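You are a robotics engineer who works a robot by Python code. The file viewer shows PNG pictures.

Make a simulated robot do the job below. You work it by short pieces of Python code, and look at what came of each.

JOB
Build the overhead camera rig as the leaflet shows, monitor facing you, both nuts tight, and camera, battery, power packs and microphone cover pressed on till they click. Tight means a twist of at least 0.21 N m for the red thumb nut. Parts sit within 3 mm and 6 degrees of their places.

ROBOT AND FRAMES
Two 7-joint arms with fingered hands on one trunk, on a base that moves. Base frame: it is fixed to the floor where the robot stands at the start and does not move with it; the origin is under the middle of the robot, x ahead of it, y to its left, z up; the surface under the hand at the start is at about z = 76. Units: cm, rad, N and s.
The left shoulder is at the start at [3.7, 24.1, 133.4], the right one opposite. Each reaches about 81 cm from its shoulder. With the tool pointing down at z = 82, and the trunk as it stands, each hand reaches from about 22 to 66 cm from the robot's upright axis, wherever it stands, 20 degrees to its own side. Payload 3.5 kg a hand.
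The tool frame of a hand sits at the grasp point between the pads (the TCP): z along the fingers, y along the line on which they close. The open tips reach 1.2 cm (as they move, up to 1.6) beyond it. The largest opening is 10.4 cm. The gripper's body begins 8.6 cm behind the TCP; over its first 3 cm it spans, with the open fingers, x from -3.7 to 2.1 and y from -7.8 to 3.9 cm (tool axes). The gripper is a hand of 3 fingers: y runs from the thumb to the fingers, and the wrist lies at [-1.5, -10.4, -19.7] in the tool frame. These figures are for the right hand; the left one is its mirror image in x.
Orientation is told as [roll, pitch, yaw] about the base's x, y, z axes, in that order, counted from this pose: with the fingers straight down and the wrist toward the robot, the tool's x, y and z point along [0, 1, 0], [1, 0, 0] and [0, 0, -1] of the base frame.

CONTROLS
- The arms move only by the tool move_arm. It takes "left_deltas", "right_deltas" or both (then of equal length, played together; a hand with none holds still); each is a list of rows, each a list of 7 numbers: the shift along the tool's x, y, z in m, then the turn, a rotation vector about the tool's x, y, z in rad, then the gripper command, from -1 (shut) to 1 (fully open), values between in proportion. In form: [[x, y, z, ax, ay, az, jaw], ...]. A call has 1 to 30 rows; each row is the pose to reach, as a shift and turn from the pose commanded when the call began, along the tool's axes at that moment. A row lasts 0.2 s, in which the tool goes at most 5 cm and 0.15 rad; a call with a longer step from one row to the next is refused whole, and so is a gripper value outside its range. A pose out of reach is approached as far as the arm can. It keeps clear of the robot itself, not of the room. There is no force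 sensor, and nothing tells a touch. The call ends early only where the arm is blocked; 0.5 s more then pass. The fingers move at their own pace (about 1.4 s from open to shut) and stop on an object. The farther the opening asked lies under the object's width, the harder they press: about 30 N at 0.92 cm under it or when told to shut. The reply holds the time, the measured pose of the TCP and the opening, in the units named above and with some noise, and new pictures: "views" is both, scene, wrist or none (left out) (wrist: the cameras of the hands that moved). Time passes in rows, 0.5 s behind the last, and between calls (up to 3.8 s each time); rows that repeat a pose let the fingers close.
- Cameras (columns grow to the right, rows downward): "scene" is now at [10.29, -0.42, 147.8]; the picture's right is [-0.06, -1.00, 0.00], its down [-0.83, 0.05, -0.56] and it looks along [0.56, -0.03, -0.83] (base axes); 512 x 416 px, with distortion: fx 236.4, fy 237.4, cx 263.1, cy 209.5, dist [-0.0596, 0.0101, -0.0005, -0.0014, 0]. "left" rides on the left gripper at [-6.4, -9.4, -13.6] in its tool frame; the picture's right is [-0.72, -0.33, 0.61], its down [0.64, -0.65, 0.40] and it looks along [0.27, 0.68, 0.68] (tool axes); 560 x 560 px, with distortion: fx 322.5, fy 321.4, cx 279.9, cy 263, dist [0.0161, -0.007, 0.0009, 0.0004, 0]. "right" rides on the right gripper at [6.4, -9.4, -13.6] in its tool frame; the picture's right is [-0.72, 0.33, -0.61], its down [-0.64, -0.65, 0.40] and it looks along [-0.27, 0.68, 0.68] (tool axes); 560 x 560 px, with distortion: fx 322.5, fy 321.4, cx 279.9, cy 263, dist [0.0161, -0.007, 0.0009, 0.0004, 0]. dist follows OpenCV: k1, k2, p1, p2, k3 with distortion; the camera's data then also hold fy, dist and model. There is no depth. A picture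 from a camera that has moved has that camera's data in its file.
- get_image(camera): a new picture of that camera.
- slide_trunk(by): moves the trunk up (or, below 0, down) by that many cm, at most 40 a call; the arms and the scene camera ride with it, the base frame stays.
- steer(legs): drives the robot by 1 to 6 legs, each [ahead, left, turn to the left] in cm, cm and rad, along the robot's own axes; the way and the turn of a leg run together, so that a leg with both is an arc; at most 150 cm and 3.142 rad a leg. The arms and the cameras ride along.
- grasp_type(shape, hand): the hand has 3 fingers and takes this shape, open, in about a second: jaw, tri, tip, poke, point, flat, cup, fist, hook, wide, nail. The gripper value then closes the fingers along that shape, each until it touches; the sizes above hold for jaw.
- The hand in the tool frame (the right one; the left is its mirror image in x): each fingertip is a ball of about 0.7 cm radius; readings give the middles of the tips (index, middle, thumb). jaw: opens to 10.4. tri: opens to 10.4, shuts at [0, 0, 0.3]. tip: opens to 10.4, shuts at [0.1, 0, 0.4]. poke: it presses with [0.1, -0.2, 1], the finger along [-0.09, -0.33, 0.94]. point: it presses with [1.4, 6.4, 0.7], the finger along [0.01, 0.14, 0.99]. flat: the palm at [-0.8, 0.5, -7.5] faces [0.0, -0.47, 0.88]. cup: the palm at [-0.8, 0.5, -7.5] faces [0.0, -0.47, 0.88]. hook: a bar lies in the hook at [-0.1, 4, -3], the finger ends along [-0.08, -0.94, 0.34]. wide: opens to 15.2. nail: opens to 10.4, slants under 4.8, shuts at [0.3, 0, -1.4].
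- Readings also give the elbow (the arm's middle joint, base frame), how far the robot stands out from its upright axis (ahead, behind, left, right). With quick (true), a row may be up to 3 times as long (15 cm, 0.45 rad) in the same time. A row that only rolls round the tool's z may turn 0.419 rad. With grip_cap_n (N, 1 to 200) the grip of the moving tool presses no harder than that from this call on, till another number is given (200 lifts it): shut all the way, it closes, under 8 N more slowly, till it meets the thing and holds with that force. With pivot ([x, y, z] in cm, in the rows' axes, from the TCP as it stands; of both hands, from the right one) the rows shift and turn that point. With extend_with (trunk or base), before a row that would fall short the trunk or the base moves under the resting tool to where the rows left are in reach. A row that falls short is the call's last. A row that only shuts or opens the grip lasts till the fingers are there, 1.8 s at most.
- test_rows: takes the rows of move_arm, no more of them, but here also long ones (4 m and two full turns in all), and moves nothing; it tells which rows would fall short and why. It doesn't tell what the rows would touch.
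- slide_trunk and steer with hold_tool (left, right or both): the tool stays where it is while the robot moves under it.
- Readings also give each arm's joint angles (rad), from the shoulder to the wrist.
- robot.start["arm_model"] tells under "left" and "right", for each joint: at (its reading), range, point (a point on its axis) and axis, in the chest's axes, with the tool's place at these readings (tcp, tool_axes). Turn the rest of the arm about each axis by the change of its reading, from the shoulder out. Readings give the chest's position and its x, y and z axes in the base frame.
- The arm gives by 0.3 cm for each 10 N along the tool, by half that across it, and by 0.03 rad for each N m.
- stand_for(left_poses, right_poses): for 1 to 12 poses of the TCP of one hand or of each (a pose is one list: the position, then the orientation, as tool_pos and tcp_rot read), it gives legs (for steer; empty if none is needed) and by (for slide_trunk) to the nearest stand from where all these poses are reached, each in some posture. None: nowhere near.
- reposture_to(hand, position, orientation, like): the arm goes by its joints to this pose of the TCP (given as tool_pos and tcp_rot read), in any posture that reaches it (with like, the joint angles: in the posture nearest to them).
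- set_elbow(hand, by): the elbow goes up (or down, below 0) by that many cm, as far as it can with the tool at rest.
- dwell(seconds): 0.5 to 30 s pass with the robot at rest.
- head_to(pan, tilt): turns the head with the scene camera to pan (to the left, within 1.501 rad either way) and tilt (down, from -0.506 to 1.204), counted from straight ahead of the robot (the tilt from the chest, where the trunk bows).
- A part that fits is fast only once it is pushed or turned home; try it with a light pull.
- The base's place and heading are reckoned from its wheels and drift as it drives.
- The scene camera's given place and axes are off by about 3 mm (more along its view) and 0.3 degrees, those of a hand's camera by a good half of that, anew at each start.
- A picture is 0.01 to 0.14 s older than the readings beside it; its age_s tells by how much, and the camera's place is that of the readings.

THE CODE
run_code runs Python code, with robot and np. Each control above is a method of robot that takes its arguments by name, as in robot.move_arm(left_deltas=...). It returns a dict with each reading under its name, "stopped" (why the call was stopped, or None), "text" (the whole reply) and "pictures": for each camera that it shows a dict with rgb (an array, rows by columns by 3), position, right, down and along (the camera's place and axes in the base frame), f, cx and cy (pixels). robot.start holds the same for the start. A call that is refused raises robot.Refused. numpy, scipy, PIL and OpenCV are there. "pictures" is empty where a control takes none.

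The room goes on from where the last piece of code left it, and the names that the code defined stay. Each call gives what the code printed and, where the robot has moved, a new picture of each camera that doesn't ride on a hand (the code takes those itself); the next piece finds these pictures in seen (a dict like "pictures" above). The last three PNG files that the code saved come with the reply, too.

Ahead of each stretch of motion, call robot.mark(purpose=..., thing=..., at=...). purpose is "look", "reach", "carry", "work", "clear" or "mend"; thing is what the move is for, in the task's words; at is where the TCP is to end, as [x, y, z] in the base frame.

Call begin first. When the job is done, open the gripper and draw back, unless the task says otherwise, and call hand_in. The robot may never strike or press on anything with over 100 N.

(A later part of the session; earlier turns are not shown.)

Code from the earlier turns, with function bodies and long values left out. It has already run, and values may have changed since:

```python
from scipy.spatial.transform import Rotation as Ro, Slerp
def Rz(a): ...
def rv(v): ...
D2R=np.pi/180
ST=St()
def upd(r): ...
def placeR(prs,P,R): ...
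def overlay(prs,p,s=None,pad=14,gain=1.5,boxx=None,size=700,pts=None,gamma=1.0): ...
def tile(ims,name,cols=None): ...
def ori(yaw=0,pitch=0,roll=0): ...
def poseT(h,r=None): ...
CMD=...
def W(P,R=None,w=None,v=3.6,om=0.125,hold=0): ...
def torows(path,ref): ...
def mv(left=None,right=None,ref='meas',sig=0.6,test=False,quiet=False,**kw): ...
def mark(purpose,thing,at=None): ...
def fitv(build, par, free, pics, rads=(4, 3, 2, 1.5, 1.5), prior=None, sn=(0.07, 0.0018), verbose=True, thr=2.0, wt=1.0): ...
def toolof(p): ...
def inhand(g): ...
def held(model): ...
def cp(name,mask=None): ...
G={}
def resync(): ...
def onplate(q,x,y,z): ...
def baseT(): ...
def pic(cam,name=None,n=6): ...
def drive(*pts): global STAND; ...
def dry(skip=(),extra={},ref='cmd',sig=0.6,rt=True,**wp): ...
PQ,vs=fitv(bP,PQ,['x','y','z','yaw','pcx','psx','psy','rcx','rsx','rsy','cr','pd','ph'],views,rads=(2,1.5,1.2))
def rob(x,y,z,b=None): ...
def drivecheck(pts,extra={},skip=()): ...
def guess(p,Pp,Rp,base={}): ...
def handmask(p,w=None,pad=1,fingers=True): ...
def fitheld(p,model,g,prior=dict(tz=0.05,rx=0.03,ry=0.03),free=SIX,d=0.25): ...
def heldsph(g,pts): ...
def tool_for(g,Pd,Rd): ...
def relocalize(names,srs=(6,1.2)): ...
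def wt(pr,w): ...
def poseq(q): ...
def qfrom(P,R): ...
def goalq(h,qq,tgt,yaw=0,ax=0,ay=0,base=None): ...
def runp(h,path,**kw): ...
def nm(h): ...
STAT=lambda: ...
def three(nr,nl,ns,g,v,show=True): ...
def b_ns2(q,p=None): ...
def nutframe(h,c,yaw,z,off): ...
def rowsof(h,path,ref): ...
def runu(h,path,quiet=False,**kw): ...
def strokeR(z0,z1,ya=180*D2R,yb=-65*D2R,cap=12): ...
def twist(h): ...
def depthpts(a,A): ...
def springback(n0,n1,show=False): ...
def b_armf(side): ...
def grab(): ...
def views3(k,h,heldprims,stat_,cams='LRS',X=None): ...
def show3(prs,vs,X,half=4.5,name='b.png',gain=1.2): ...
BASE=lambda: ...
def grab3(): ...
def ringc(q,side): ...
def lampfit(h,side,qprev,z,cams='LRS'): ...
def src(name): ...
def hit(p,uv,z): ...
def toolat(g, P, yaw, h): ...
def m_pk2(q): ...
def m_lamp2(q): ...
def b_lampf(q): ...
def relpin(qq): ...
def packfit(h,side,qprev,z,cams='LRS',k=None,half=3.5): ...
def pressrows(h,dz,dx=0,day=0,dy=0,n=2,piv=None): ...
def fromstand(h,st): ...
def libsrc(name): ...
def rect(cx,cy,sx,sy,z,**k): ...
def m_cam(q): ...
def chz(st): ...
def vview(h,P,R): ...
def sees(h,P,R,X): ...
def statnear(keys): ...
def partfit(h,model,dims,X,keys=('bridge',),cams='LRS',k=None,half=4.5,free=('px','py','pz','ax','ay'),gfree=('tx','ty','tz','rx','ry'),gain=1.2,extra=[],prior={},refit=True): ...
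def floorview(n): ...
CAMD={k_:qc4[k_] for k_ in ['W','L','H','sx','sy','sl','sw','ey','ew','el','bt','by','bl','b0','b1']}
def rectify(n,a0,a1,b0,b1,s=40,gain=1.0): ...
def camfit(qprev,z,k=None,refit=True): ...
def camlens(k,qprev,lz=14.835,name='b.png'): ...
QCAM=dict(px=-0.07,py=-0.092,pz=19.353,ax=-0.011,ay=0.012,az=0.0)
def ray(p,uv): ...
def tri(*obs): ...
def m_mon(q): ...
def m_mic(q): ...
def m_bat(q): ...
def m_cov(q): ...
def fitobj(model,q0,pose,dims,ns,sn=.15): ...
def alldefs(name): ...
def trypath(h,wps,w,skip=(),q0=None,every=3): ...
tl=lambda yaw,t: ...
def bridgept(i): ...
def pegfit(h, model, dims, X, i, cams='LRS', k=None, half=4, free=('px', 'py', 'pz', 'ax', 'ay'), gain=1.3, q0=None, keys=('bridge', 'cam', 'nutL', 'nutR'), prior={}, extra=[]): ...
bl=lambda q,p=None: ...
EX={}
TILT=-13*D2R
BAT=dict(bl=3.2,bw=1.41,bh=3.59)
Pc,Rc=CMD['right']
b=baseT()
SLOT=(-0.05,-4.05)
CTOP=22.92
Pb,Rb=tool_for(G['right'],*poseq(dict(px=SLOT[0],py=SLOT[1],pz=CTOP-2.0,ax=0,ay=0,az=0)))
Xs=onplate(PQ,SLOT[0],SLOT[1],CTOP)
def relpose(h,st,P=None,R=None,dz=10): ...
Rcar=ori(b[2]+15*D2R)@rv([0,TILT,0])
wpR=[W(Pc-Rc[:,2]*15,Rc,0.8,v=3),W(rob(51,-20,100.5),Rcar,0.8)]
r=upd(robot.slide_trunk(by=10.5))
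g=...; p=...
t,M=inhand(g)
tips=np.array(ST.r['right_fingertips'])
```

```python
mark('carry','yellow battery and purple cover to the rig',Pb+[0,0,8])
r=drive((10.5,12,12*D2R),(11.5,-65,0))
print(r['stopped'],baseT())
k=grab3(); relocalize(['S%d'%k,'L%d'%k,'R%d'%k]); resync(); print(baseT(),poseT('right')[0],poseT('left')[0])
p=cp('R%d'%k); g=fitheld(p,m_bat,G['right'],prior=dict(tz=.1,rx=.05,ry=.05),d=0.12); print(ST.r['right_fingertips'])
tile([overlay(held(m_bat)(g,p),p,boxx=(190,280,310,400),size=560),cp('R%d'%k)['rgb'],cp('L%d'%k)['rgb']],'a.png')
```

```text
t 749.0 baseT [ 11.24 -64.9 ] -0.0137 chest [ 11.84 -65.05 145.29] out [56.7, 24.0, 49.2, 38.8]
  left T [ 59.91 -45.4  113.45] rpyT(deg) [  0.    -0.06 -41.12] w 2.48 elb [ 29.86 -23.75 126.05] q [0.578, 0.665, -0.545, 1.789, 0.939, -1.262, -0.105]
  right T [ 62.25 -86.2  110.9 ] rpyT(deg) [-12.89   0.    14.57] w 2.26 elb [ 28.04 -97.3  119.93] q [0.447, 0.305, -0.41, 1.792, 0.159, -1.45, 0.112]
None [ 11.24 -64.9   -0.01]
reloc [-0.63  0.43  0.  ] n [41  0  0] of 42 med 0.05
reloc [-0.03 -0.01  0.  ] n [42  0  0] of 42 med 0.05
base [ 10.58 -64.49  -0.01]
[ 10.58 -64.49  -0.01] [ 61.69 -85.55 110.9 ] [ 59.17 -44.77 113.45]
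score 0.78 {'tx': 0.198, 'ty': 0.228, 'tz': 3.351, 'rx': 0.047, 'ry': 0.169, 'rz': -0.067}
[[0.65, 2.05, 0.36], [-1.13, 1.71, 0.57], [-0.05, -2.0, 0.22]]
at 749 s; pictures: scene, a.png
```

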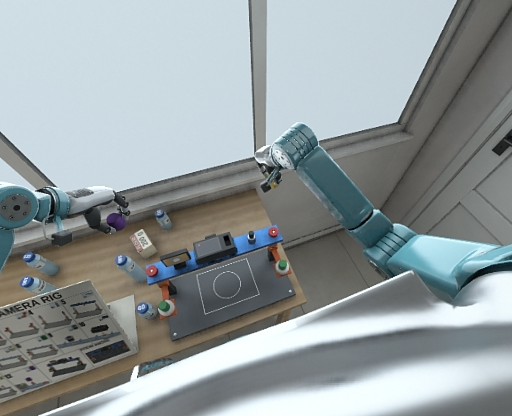

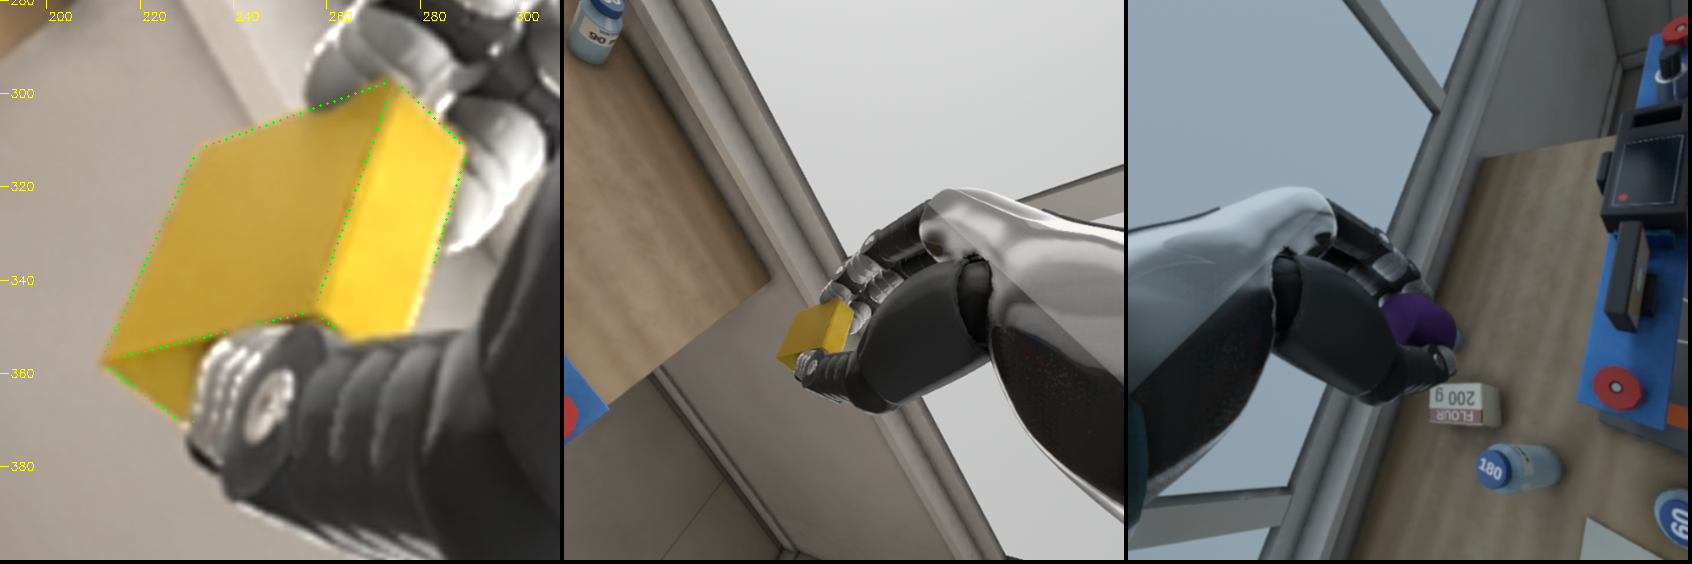

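```python
G['right']=g
EX['right']=heldsph(G['right'],[(0.9,0,0.9,1.2),(-0.9,0,0.9,1.2),(0,0,2.5,1.7)])
Pb,Rb=tool_for(G['right'],*poseq(dict(px=SLOT[0],py=SLOT[1],pz=CTOP+1.3,ax=0,ay=0,az=0))); print(Pb,Ro.from_matrix(Rb@ori(0).T).as_euler('xyz',degrees=True))
PL=np.array([45,-42,105.]); RL=ori(-68*D2R)
print(sees('left',PL,RL,Xs))
wpR=[W(Pb+[0,0,3.5],Rb,0.8),W(Pb,Rb,0.8,v=1.8)]; wpL=[W(PL,RL,0.8)]
dry(right=wpR,left=wpL,extra=EX)
```

```text
[ 52.61 -68.2  104.7 ] [-9.69 -2.7  -3.75]
px [251. 144.] free 62 dist 41 elev 26 bearing -62
right n 10 end [ 52.61 -68.2  104.7 ] rpy [-9.7 -2.7 -3.7] ikerr 0.00 q [ 0.25 -0.07 -0.76  1.71 -0.49 -1.54  0.69] elb [ 22. -85. 117.] | camP 0.9(held@9), rbridge 3.7(held@9)
left n 7 end [ 45. -42. 105.] rpy [  0.   0. -68.] ikerr 0.01 q [ 0.16  0.95 -0.52  1.98  1.26 -1.01 -0.66] elb [ 19. -17. 127.] | 
arm-arm 11.0
every row is in reach
at 749 s; pictures: scene
```

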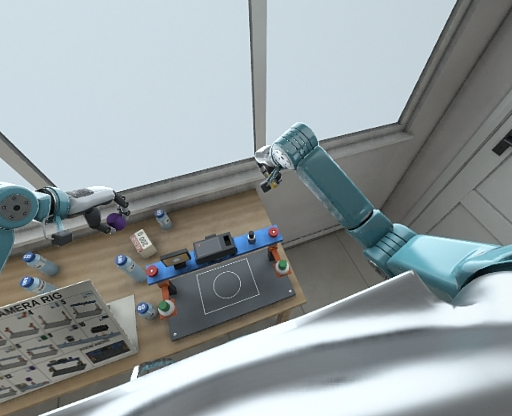

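```python
mark('carry','yellow battery',Pb)
mv(right=wpR,left=wpL,ref='cmd')
print(alldefs('statnear')[-1]); print(alldefs('views3')[-1]); print(alldefs('m_cam')[-1]); print(CAMD,QCAM); print(alldefs('fitv')[-1]); print(alldefs('show3')[-1])
k=grab3()
tile([cp('R%d'%k)['rgb'],cp('L%d'%k)['rgb']],'a.png')
```

```text
left t=751.9 [ 44.91 -41.88 105.04] rpy [ -0.23   0.17 -68.07] dev [-0.09  0.12  0.04] drot(mrad) [ 1.  5. -1.] w 2.48 elb [ 19. -17. 127.] q [ 0.16  0.95 -0.52  1.98  1.25 -1.01 -0.66]
right t=751.9 [ 52.59 -68.18 104.89] rpy [-9.74 -2.46 -3.56] dev [-0.02  0.02  0.19] drot(mrad) [-1.  4.  3.] w 2.25 elb [ 25. -87. 118.] q [ 0.36  0.02 -0.89  1.71 -0.36 -1.61  0.83]
('code287', 'def statnear(keys):\n    out=list(BASE())\n    for k_ in keys: out+=RIG[k_]\n    return out\n')
('code212', "def views3(k,h,heldprims,stat_,cams='LRS',X=None):\n    vs=[]; sph=fingerocc(h)\n    for c in cams:\n        p=cp(c+str(k))\n        if c=='S':\n            armmask(p); m=p['mask']\n            if X is not None:\n                u,v=proj(p,X); cv2.circle(m,(int(u),int(v)),14,0,-1); maskspheres(p,sph,front=X)\n        else:\n            handmask(p)\n            if c!=h[0].upper(): maskspheres(p,sph,front=X)\n        v=mlocate(p,stat_,heldprims)\n        if c==h[0].upper(): handmask(v,fingers=False)\n        vs.append(v)\n    return vs\n")
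('code281', "def m_cam(q):\n    return [box(0,0,q['W'],q['L'],0,q['H']),rect(q['sx'],q['sy'],q['sl'],q['sw'],q['H']),wt(rect(0,q['ey'],q['ew'],q['el'],q['H']+0.02),.7),\n            wt(box(q['W']/2+q['bt']/2,q['by'],q['bt'],q['bl'],q['b0'],q['b1']),.2)]\n")
{'W': 5.4315168724395, 'L': 10.969880639646243, 'H': 3.56849489138066, 'sx': 0.02, 'sy': -3.96, 'sl': 3.436543981186565, 'sw': 1.5774093436029075, 'ey': 1.5552230701382856, 'ew': 4.392750278928989, 'el': 6.850962853139147, 'bt': 1.0, 'by': 0.15, 'bl': 3.2, 'b0': 0.7, 'b1': 3.05} {'px': -0.07, 'py': -0.092, 'pz': 19.353, 'ax': -0.011, 'ay': 0.012, 'az': 0.0}
('code27', "def fitv(build,par,free,pics,rads=(4,3,2,1.5,1.5),prior=None,sn=(.07,.0018),verbose=True,thr=2.0,wt=1.0):\n    # like fit, but every view also gets its own small pose correction; returns par and the corrected views\n    par=dict(par); nf=len(free); x0=np.r_[[par[k] for k in free],np.zeros(6*len(pics))]; x=x0.copy(); prior=prior or {}\n    pw=np.r_[[1/prior.get(k,100.) for k in free],np.tile([1/sn[0]]*3+[1/sn[1]]*3,len(pics))]*0.5\n    for rad in rads:\n        obs=[]; par.update(zip(free,x[:nf]))\n        for i,p in enumerate(pics):\n            pc=corr(p,x[nf+6*i:nf+6*i+6]); prs=build(par,pc); S=samples(prs,pc)\n            if len(S)==0: continue\n            qq,nr,w=findedges(prs,pc,S,rad,thr)\n            for k in('sm','sg'):\n                if k in pc: p[k]=pc[k]\n            obs.append((i,p,S,qq,nr,w*p.get('w',1)*wt))\n        def f(x):\n            pp=dict(par); pp.update(zip(free,x[:nf])); out=[]\n            for i,p,S,qq,nr,w in obs:\n                pc=corr(p,x[nf+6*i:nf+6*i+6]); X,_=spos(build(pp,pc),S); out.append(((proj(pc,X)-qq)*nr).sum(1)*w)\n            e=np.concatenate(out); c=max(0.35,rad/4)\n            return np.r_[np.sign(e)*c*np.sqrt(np.log1p((e/c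)**2)),(x-x0)*pw]\n        s=least_squares(f,x,max_nfev=12,x_scale='jac'); x=s.x\n    par.update(zip(free,[float(v) for v in x[:nf]]))\n    if verbose:\n        sd=np.sqrt(np.diag(np.linalg.inv(s.jac.T@s.jac)))*0.5\n        print('fit:',', '.join('%s=%.3f(%.3f)'%(k,v,e) for k,v,e in zip(free,x,sd)),'| rms %.2f n %d'%(np.sqrt(np.mean(s.fun**2)),len(s.fun)))\n        for i,p in enumerate(pics): print('   ',p.get('name'),x[nf+6*i:nf+6*i+3],np.round(x[nf+6*i+3:nf+6*i+6]*1e3,1))\n    return par,[corr(p,x[nf+6*i:nf+6*i+6]) for i,p in enumerate(pics)]\n")
('code212', "def show3(prs,vs,X,half=4.5,name='b.png',gain=1.2):\n    ims=[]\n    for w_ in vs:\n        u,v_=proj(w_,X); r=half*w_['f']/((X-w_['position'])@w_['along']); ims.append(overlay(prs,w_,boxx=(int(u-r),int(v_-r),int(u+r),int(v_+r)),size=min(900,1920//len(vs)),gain=gain))\n    tile(ims,name)\n")
at 752 s; pictures: scene, a.png
```

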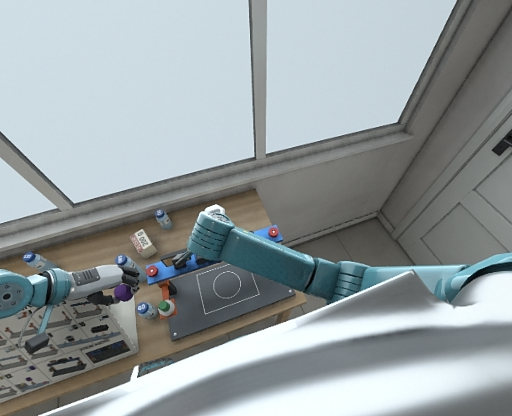

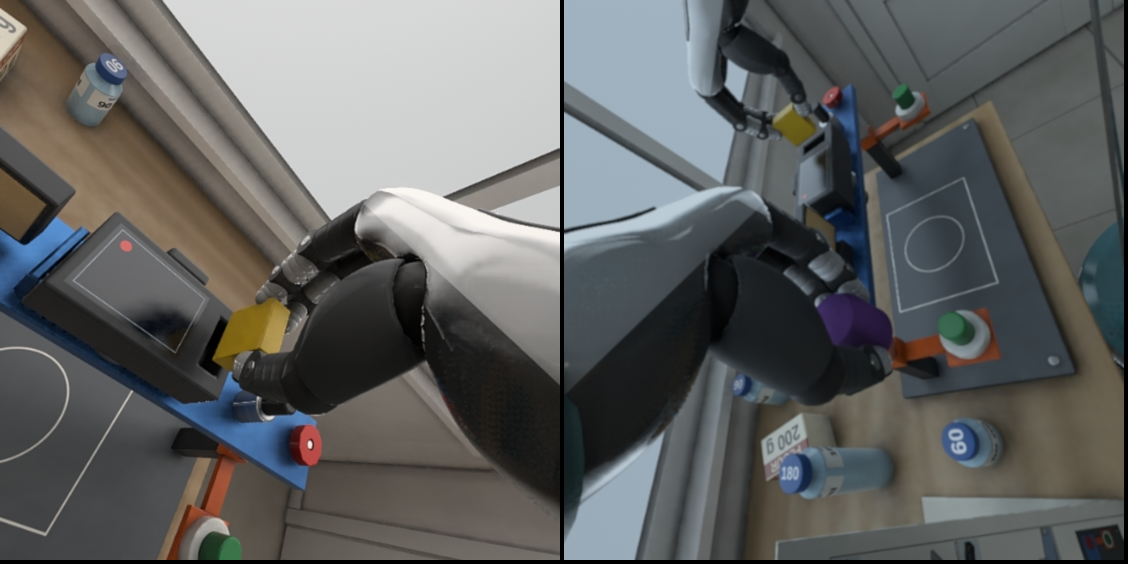

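```python
Xb=onplate(PQ,SLOT[0],SLOT[1],CTOP+1.5)
FB=('px','py','pz','ax','ay','az')
qq,vs=partfit('right',m_bat,BAT,Xb,keys=('bridge','cam','mic','mon','nutR'),cams='LR',k=k,half=4.5,free=FB,refit=False,prior=dict(ax=.05,ay=.05),gain=1.5)
```

```text
view score 0.63 [ 0.1  -0.02 -0.12]
view score 0.65 [ 0.12  0.02 -0.21]
fit: px=-0.175(0.023), py=-3.755(0.022), pz=24.405(0.030), ax=0.020(0.004), ay=0.023(0.007), az=0.007(0.005) | rms 0.09 n 4471
    L205 [ 0.01 -0.02  0.  ] [-0.2 -0.2  0.1]
    R205 [-0.01 -0.01  0.  ] [-0.5  0.4 -0.1]
at 752 s; pictures: b.png
```

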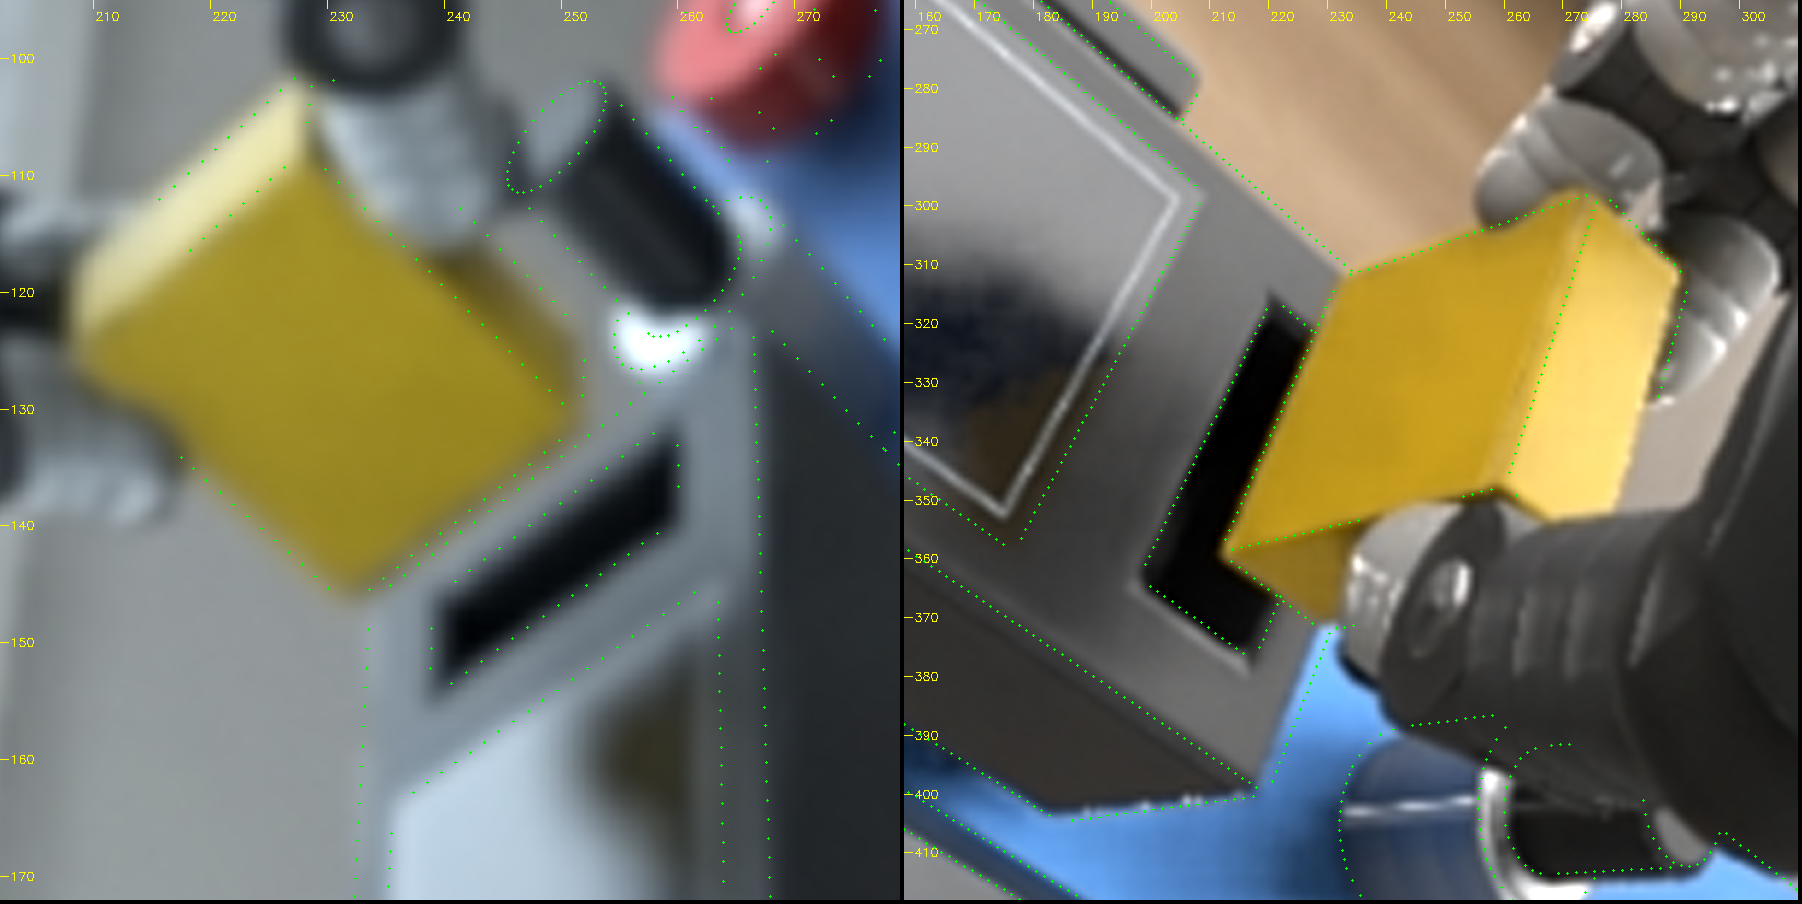

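```python
Pq,Rq=poseq(QCAM); sl=qfrom(Pq+Rq@[CAMD['sx'],CAMD['sy'],CAMD['H']],Rq); print(sl)
G['right']=guess(vs[1],*poseq(qq),BAT); print(G['right'])
Pn,Rn=goalq('right',qq,[sl['px'],sl['py'],sl['pz']+0.35],ax=-0.005,ay=0.006)
mv(right=[W(Pn,Rn,0.8,v=1.0)],ref='cmd')
Xb=onplate(PQ,SLOT[0],SLOT[1],CTOP+1.0)
qq,vs=partfit('right',m_bat,BAT,Xb,keys=('bridge','cam','mic','mon','nutR'),cams='LR',half=3.5,free=FB,refit=False,prior=dict(ax=.05,ay=.05),gain=1.5)
```

```text
{'px': np.float64(-0.006920038320515589), 'py': np.float64(-4.01251003512714), 'pz': np.float64(22.96434016297438), 'ax': np.float64(-0.010999603976239267), 'ay': np.float64(0.01200036301376355), 'az': np.float64(-1.4575791927189151e-09)}
{'bl': 3.2, 'bw': 1.41, 'bh': 3.59, 'tx': np.float64(0.2756738290912468), 'ty': np.float64(0.027755717701781705), 'tz': np.float64(3.086342007117862), 'rx': np.float64(0.06945419222612423), 'ry': np.float64(0.195154894975458), 'rz': np.float64(-0.07383838061176992)}
right t=752.8 [ 52.89 -68.42 103.59] rpy [-11.23  -3.9   -3.96] dev [ 0.17 -0.04 -0.01] drot(mrad) [-3. -2.  2.] w 2.25 elb [ 24. -87. 117.] q [ 0.35  0.02 -0.91  1.67 -0.4  -1.58  0.86]
view score 0.63 [ 0.07 -0.05 -0.1 ]
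view score 0.62 [ 0.12  0.02 -0.18]
fit: px=0.112(0.023), py=-4.076(0.022), pz=23.286(0.029), ax=-0.004(0.004), ay=0.002(0.006), az=0.002(0.005) | rms 0.09 n 4552
    L206 [ 0. -0. -0.] [-0.  -0.1 -0. ]
    R206 [-0.01 -0.01  0.  ] [-0.6  0.4 -0.2]
at 753 s; pictures: scene, b.png
```

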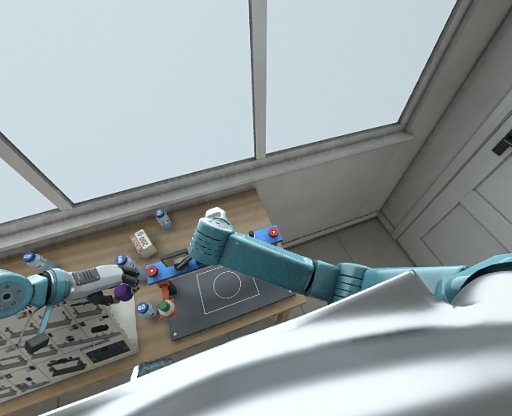

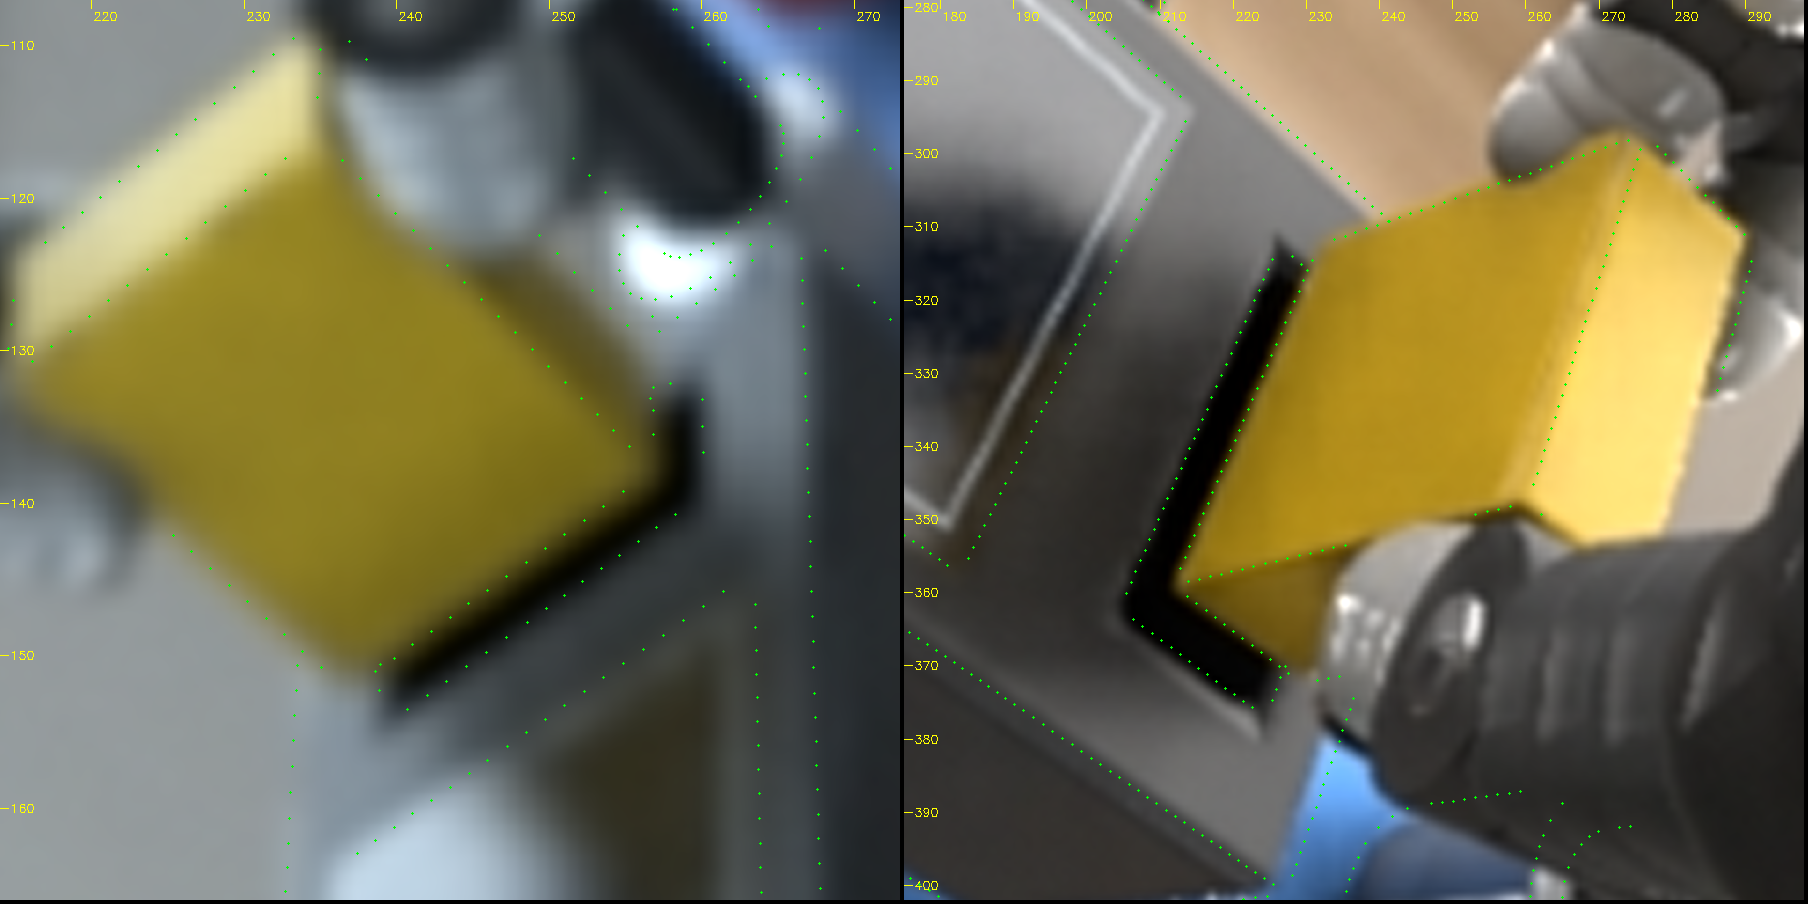

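```python
mark('work','yellow battery into the camera slot',CMD['right'][0]+[0,0,-2.3])
P1,R1=goalq('right',qq,[sl['px']+0.02,sl['py']-0.01,sl['pz']+0.15],ax=-0.005,ay=0.005)
runp('right',[(P1,R1,0.8),(P1+[0,0,-0.3],R1,0.8),(P1+[0,0,-0.7],R1,0.8)])
qq,vs=partfit('right',m_bat,BAT,Xb,keys=('bridge','cam','mic','mon','nutR'),cams='LR',half=3.5,free=FB,refit=False,prior=dict(ax=.05,ay=.05),gain=1.5)
```

```text
right t=753.7 [ 52.68 -68.22 102.71] rpy [-11.17  -3.84  -4.48] dev [ 0.05  0.09 -0.02] drot(mrad) [-0. -5. -6.] w 2.25 elb [ 24. -87. 117.] q [ 0.34  0.02 -0.91  1.64 -0.42 -1.56  0.88]
view score 0.62 [ 0.02 -0.06 -0.09]
view score 0.62 [-0.06  0.13 -0.18]
fit: px=-0.068(0.058), py=-4.037(0.059), pz=22.383(0.042), ax=-0.015(0.008), ay=0.028(0.008), az=0.012(0.007) | rms 0.09 n 4520
    L207 [0.   0.   0.02] [0.  0.1 0. ]
    R207 [ 0.   -0.   -0.01] [-0.1  0.2 -0. ]
at 754 s; pictures: scene, b.png
```

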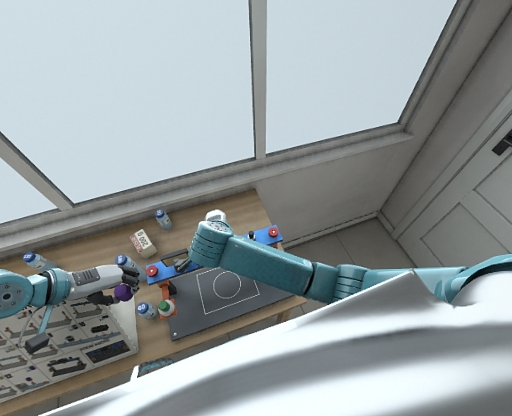

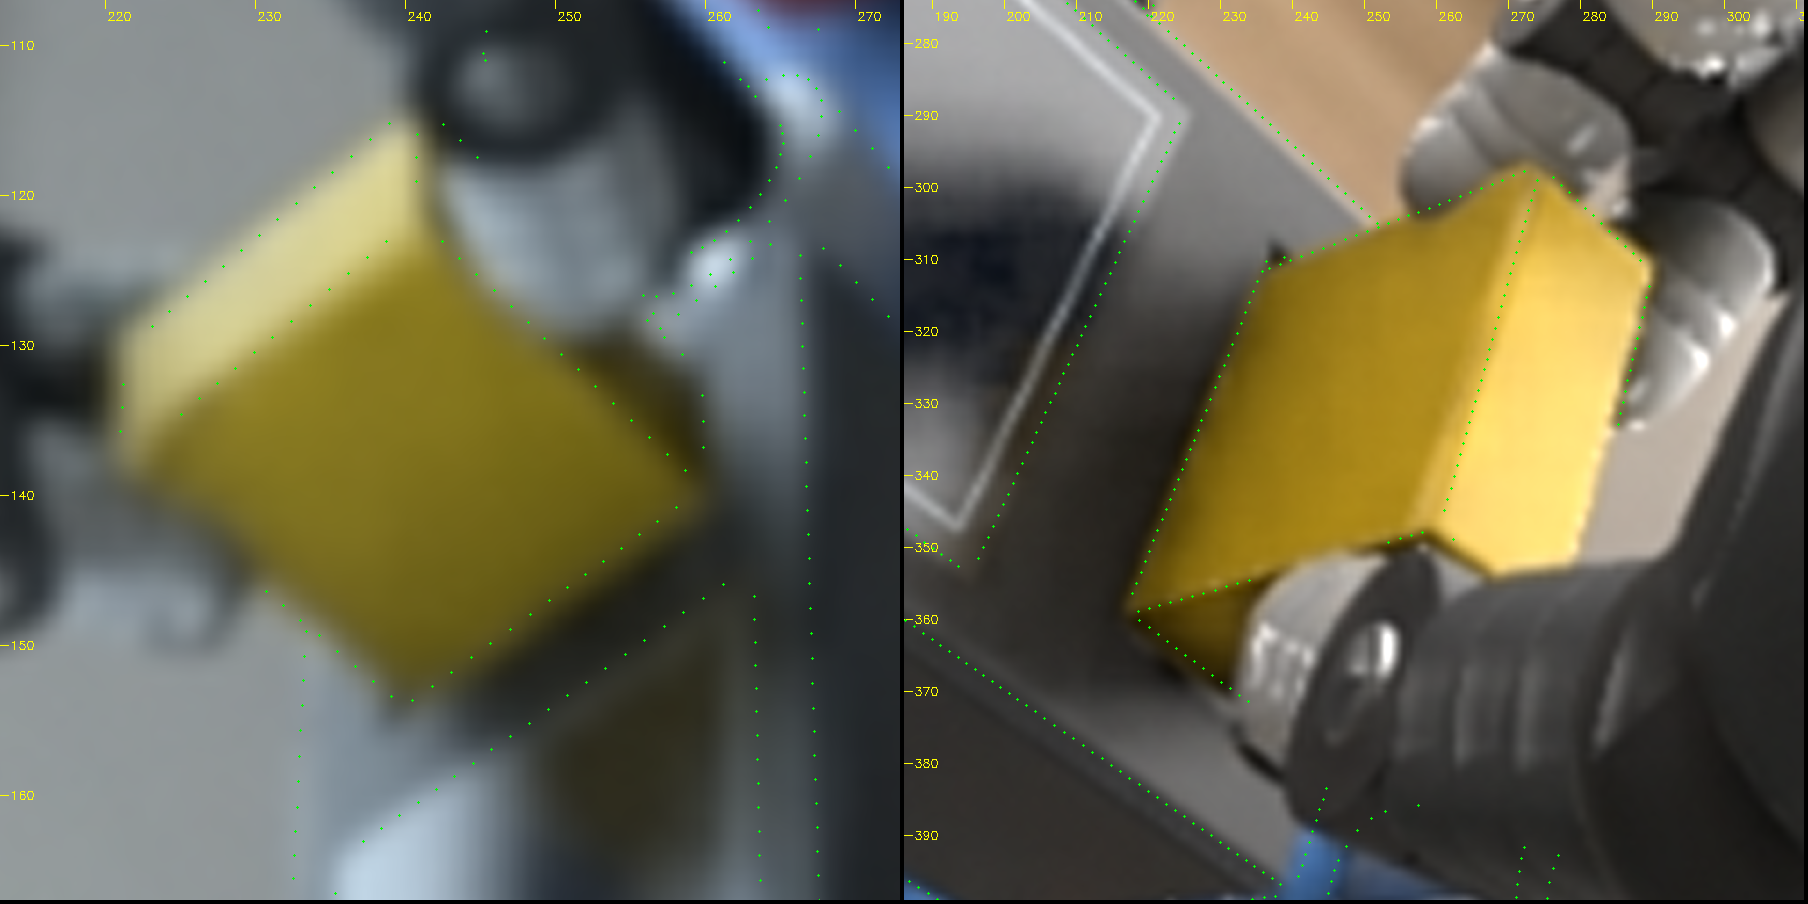

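```python
t,M=inhand(G['right']); print((np.array(ST.r['right_fingertips'])-t)@M)
runp('right',pressrows('right',-1.3,n=3))
qq,vs=partfit('right',m_bat,BAT,Xb,keys=('bridge','cam','mic','mon','nutR'),cams='LR',half=3.5,free=FB,refit=False,prior=dict(ax=.05,ay=.05),gain=1.5)
print(ST.r['right_fingertips'])
```

```text
[[ 1.89  0.77  2.73]
 [ 1.43 -0.99  2.85]
 [-2.12  0.31  2.63]]
right t=754.8 [ 52.7  -68.31 101.74] rpy [-11.    -4.13  -4.59] dev [0.06 0.   0.31] drot(mrad) [  2. -10.  -7.] w 2.3 elb [ 24. -87. 117.] q [ 0.33  0.02 -0.92  1.61 -0.43 -1.52  0.9 ]
view score 0.63 [-0.01 -0.08 -0.09]
view score 0.63 [ 0.06  0.28 -0.11]
fit: px=-0.205(0.067), py=-3.784(0.072), pz=21.569(0.050), ax=0.025(0.011), ay=0.028(0.009), az=0.001(0.009) | rms 0.09 n 4508
    L208 [-0.    0.    0.03] [-0.   0.2 -0.2]
    R208 [ 0.04  0.02 -0.07] [1.  0.5 0.7]
[[0.45, 2.09, 0.46], [-1.1, 1.56, 0.38], [-0.1, -1.92, 0.34]]
at 755 s; pictures: scene, b.png
```

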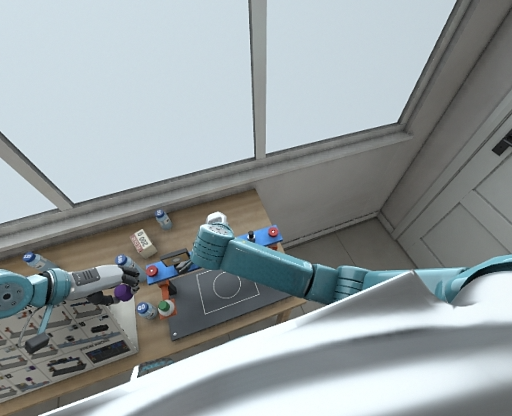

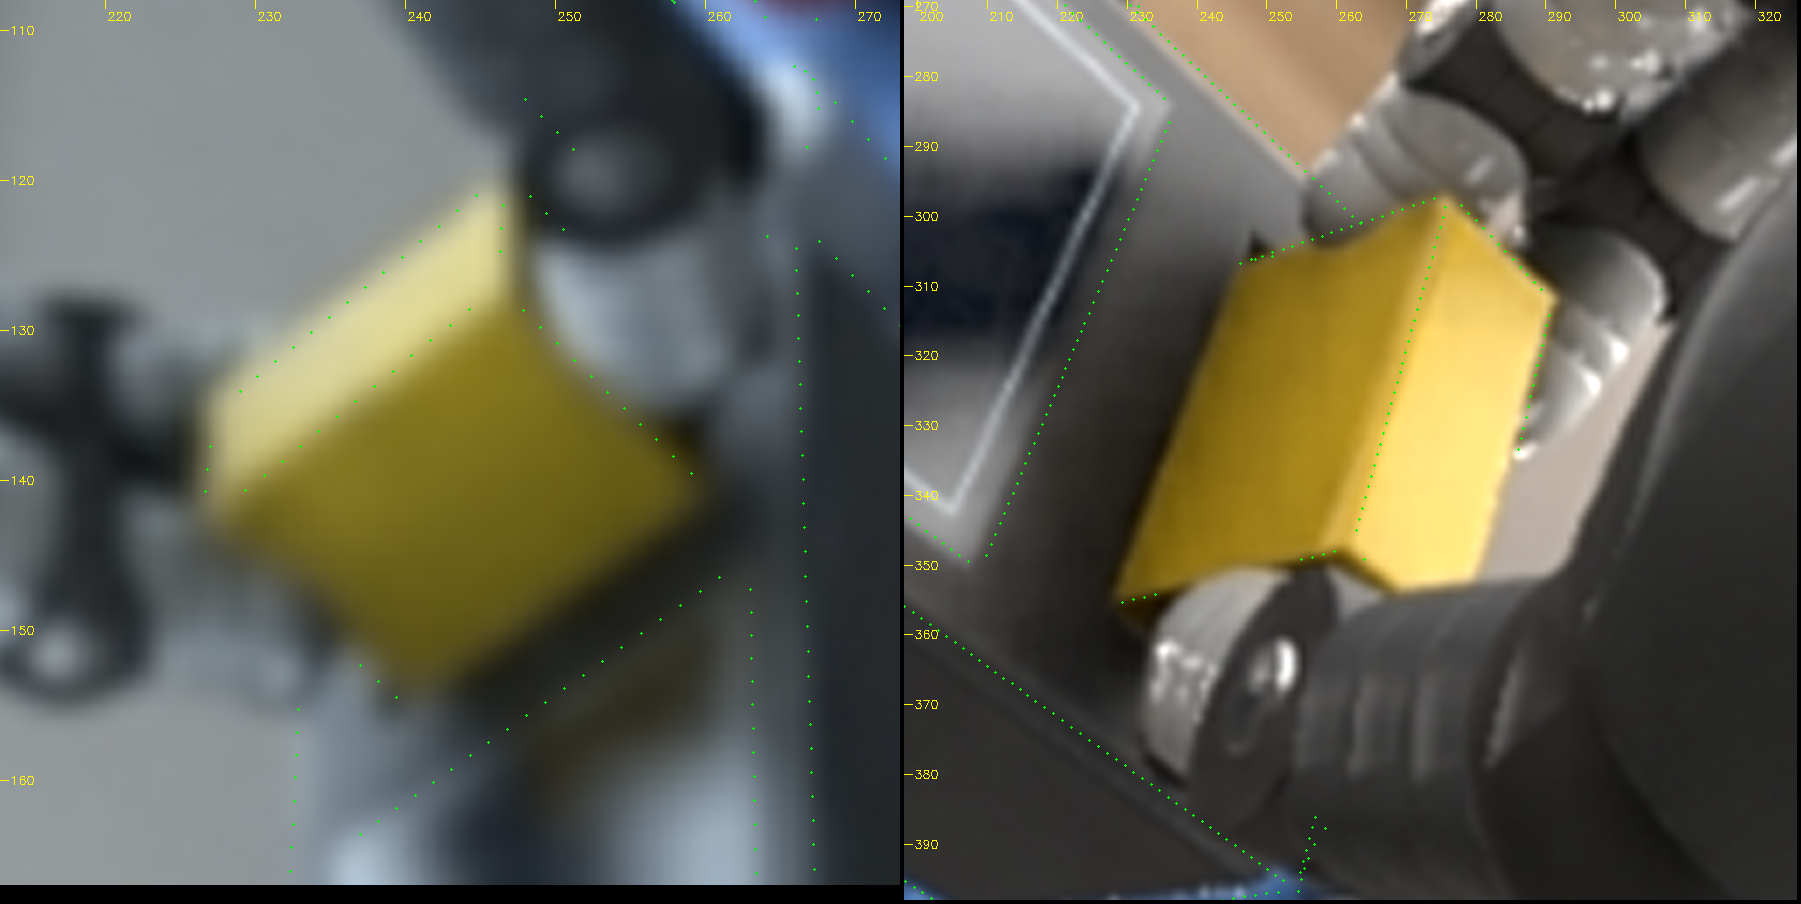

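```python
def slotfit(k=None,cams='LR',z0=21.4,half=3.5,free=('pz','px','py','ax','ay'),gain=1.5,fing=True):
    k=k or grab3()
    st=statnear(('bridge','cam','mic','mon','nutR'))
    q0=dict(px=sl['px'],py=sl['py'],pz=z0,ax=0,ay=0,az=0)
    vs=views3(k,'right',placeR(m_bat(BAT),*poseq(q0)),st,X=Xb,cams=cams)
    if fing: 
        i=cams.index('R'); handmask(vs[i]); 
    bl=lambda q,p=None: st+[wt(x,3*getattr(x,'wt',1)) for x in placeR(m_bat(BAT),*poseq(q))]
    qq,vs=fitv(bl,q0,list(free),vs,rads=(4,3,2,1.5,1.2),sn=(.1,.002),wt=.3,prior=dict(px=.04,py=.03,ax=.02,ay=.02))
    show3(bl(qq),vs,Xb,half=half,gain=gain); return qq,vs
qq,vs=slotfit(fing=False)
Pv,Rv=toolof(vs[1]); print('tool (view)',qfrom(Pv,np.eye(3)), 'meas',qfrom(poseT('right')[0],np.eye(3)),'cmd',qfrom(CMD['right'][0],np.eye(3)))
```

```text
view score 0.63 [-0.01 -0.07 -0.08]
view score 0.62 [ 0.05  0.28 -0.11]
fit: pz=21.512(0.028), px=-0.013(0.028), py=-3.999(0.026), ax=0.000(0.007), ay=-0.016(0.009) | rms 0.09 n 4540
    L209 [0.   0.01 0.05] [ 0.2  0.2 -0.4]
    R209 [ 0.05  0.02 -0.08] [1.3 0.5 0.9]
tool (view) {'px': np.float64(-0.26564335571438463), 'py': np.float64(-3.610346185810111), 'pz': np.float64(24.52618244837572), 'ax': np.float64(0.0), 'ay': np.float64(0.0), 'az': np.float64(0.0027226619792388687)} meas {'px': np.float64(-0.3236360657885989), 'py': np.float64(-3.772978303888561), 'pz': np.float64(24.582150339024835), 'ax': np.float64(0.0), 'ay': np.float64(0.0), 'az': np.float64(0.0027226619792388687)} cmd {'px': np.float64(-0.3833114240950292), 'py': np.float64(-3.7762223712707397), 'pz': np.float64(24.272243507620246), 'ax': np.float64(0.0), 'ay': np.float64(0.0), 'az': np.float64(0.0027226619792388687)}
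at 755 s; pictures: b.png
```

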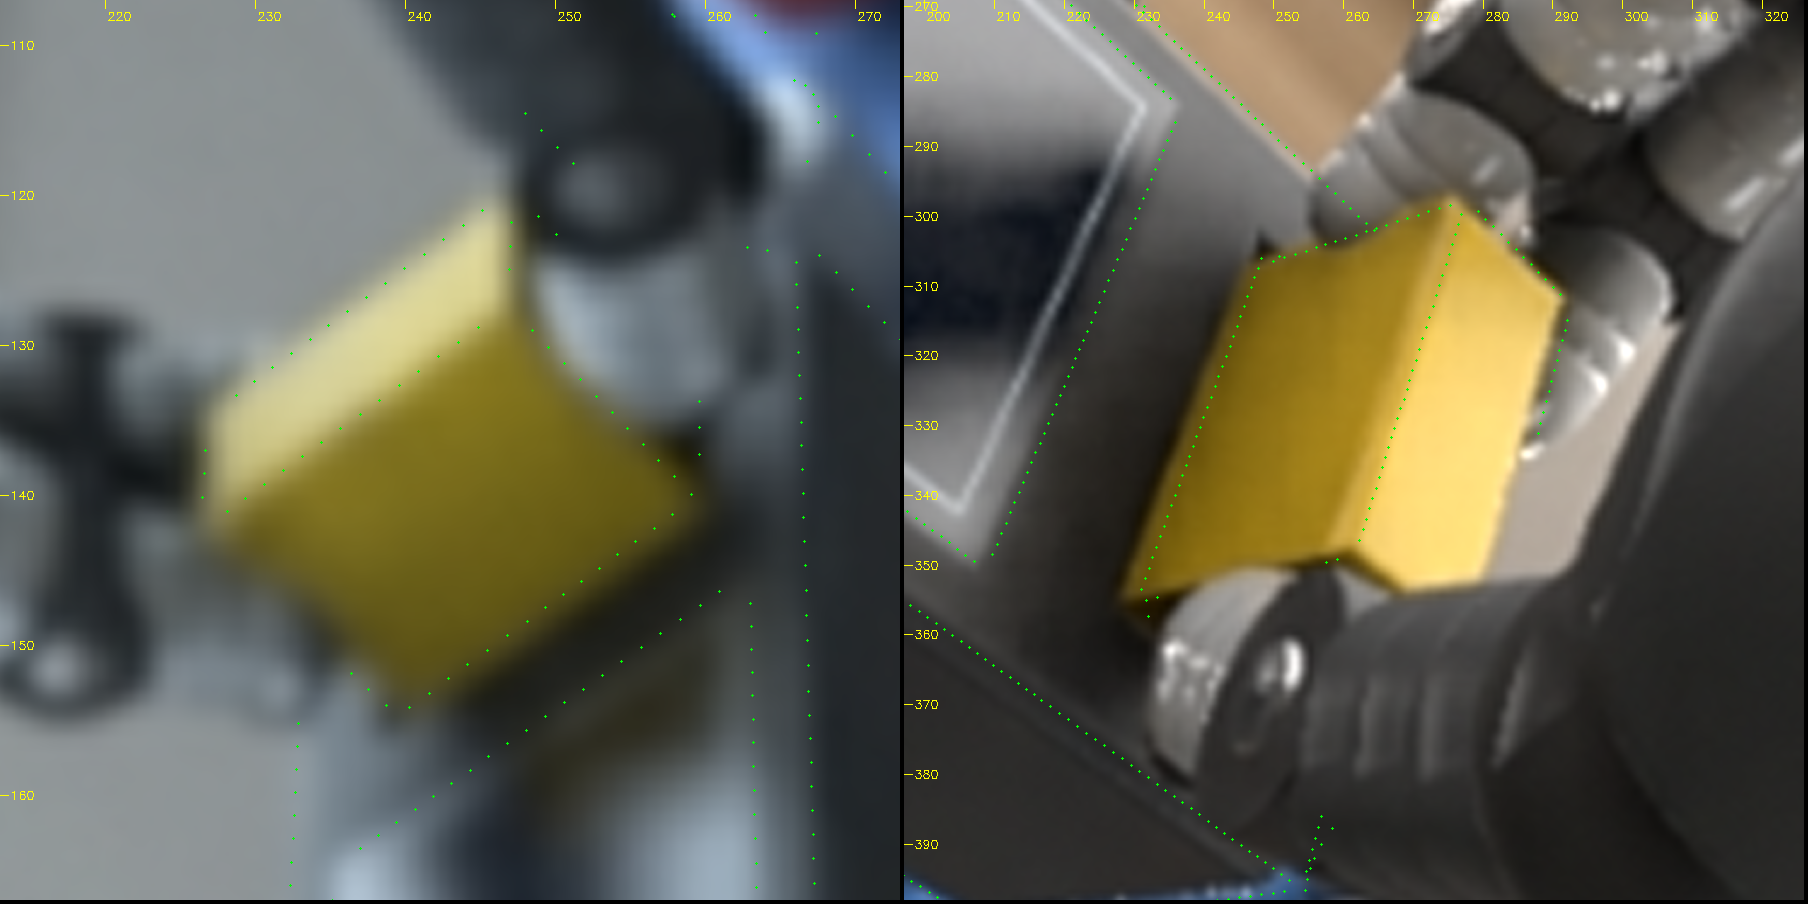

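```python
Pc,Rc=CMD['right']
R0=ori(PQ['yaw'])
Ptop=onplate(PQ,-0.07,-4.44,26.85)
rvv=Ro.from_matrix(R0@Rc.T).as_rotvec(); print(np.linalg.norm(rvv))
path=[(Pc+[0,0,0.3],Rc,0.8),(Pc+[0,0,0.3],Rc,4.3),(Pc+[0,0,1.3],Rc,4.3),(Pc+[0,0,2.3],rv(rvv*0.3)@Rc,4.0),((Pc+[0,0,2.7]+Ptop)/2,rv(rvv*0.7)@Rc,2.5),(Ptop,R0,1.0),(Ptop,R0,0.0)]
print([np.round(x[0],2) for x in path])
print(robot.test_rows(right_deltas=torows(path,CMD['right']))['text'].split('\n')[0])
print(alldefs('torows')[-1]); print(alldefs('run')[-1])
```

```text
0.2181462919829235
[array([ 52.64, -68.32, 101.73]), array([ 52.64, -68.32, 101.73]), array([ 52.64, -68.32, 102.73]), array([ 52.64, -68.32, 103.73]), array([ 52.79, -68.65, 104.07]), array([ 52.95, -68.98, 104.01]), array([ 52.95, -68.98, 104.01])]
every row is in reach
('lib', 'def torows(path,ref):\n    P0,R0_=ref\n    return [[float(x) for x in np.r_[R0_.T@(P-P0)/100,Ro.from_matrix(R0_.T@R).as_rotvec(),w2j(w)]] for P,R,w in path]\n')
('lib', "def run(paths,refs,quiet=False,**kw):\n    n=max(len(p) for p in paths.values()); paths={h:p+[p[-1]]*(n-len(p)) for h,p in paths.items()}; refs=dict(refs)\n    for i in range(0,n,30):\n        a={h+'_deltas':torows(p[i:i+30],refs[h]) for h,p in paths.items()}\n        r=upd(robot.move_arm(**a,**kw))\n        for h,p in paths.items():\n            e=p[i:i+30][-1]; refs[h]=CMD[h]=(e[0],e[1]); JAW[h]=e[2]\n        if r['stopped']: print(r['text']); break\n    if not quiet:\n        for h in paths: stat(h)\n    return r\n")
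at 755 s; pictures: scene
```

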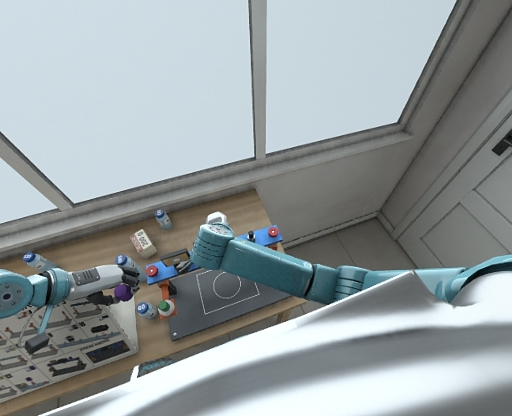

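```python
path=[(Pc+[0,0,0.3],Rc,0.8),(Pc+[0,0,0.3],Rc,4.2),(Pc+[0,0,1.4],Rc,4.2),(Pc+[0,0,2.4],rv(rvv*0.3)@Rc,4.2),((Pc+[0,0,2.7]+Ptop)/2,rv(rvv*0.7)@Rc,4.2),(Ptop,R0,3.6),(Ptop,R0,0.0)]
mark('reach','top of the yellow battery',Ptop)
runp('right',path)
print(ST.r['right_fingertips'])
qq,vs=slotfit(z0=21.5)
Pv,Rv=toolof(vs[1]); tips=np.array(ST.r['right_fingertips'])@Rv.T+Pv; print((tips-onplate(PQ,0,0,0))@Rz(PQ['yaw']))
```

```text
right t=759.1 [ 53.03 -68.8  103.96] rpy [-0.11 -0.11 -0.58] dev [ 0.08  0.18 -0.05] drot(mrad) [-2. -2. -7.] w 0.02 elb [ 24. -91. 117.] q [ 0.34  0.14 -0.83  1.78 -0.14 -1.47  0.84]
[[0.69, 0.26, 0.36], [-1.13, 0.2, 0.28], [0.06, -0.59, 0.28]]
view score 0.62 [ 0.07 -0.06 -0.1 ]
view score 0.71 [ 0.12  0.17 -0.15]
fit: pz=21.441(0.037), px=0.004(0.027), py=-3.990(0.023), ax=0.006(0.007), ay=-0.007(0.007) | rms 0.09 n 4535
    L210 [-0.01  0.02  0.01] [ 0.3  0.2 -0.2]
    R210 [-0.   -0.02 -0.02] [-0.4  0.3  0.1]
[[ 0.38 -3.53 26.34]
 [ 0.31 -5.35 26.43]
 [-0.47 -4.15 26.42]]
at 759 s; pictures: scene, b.png
```

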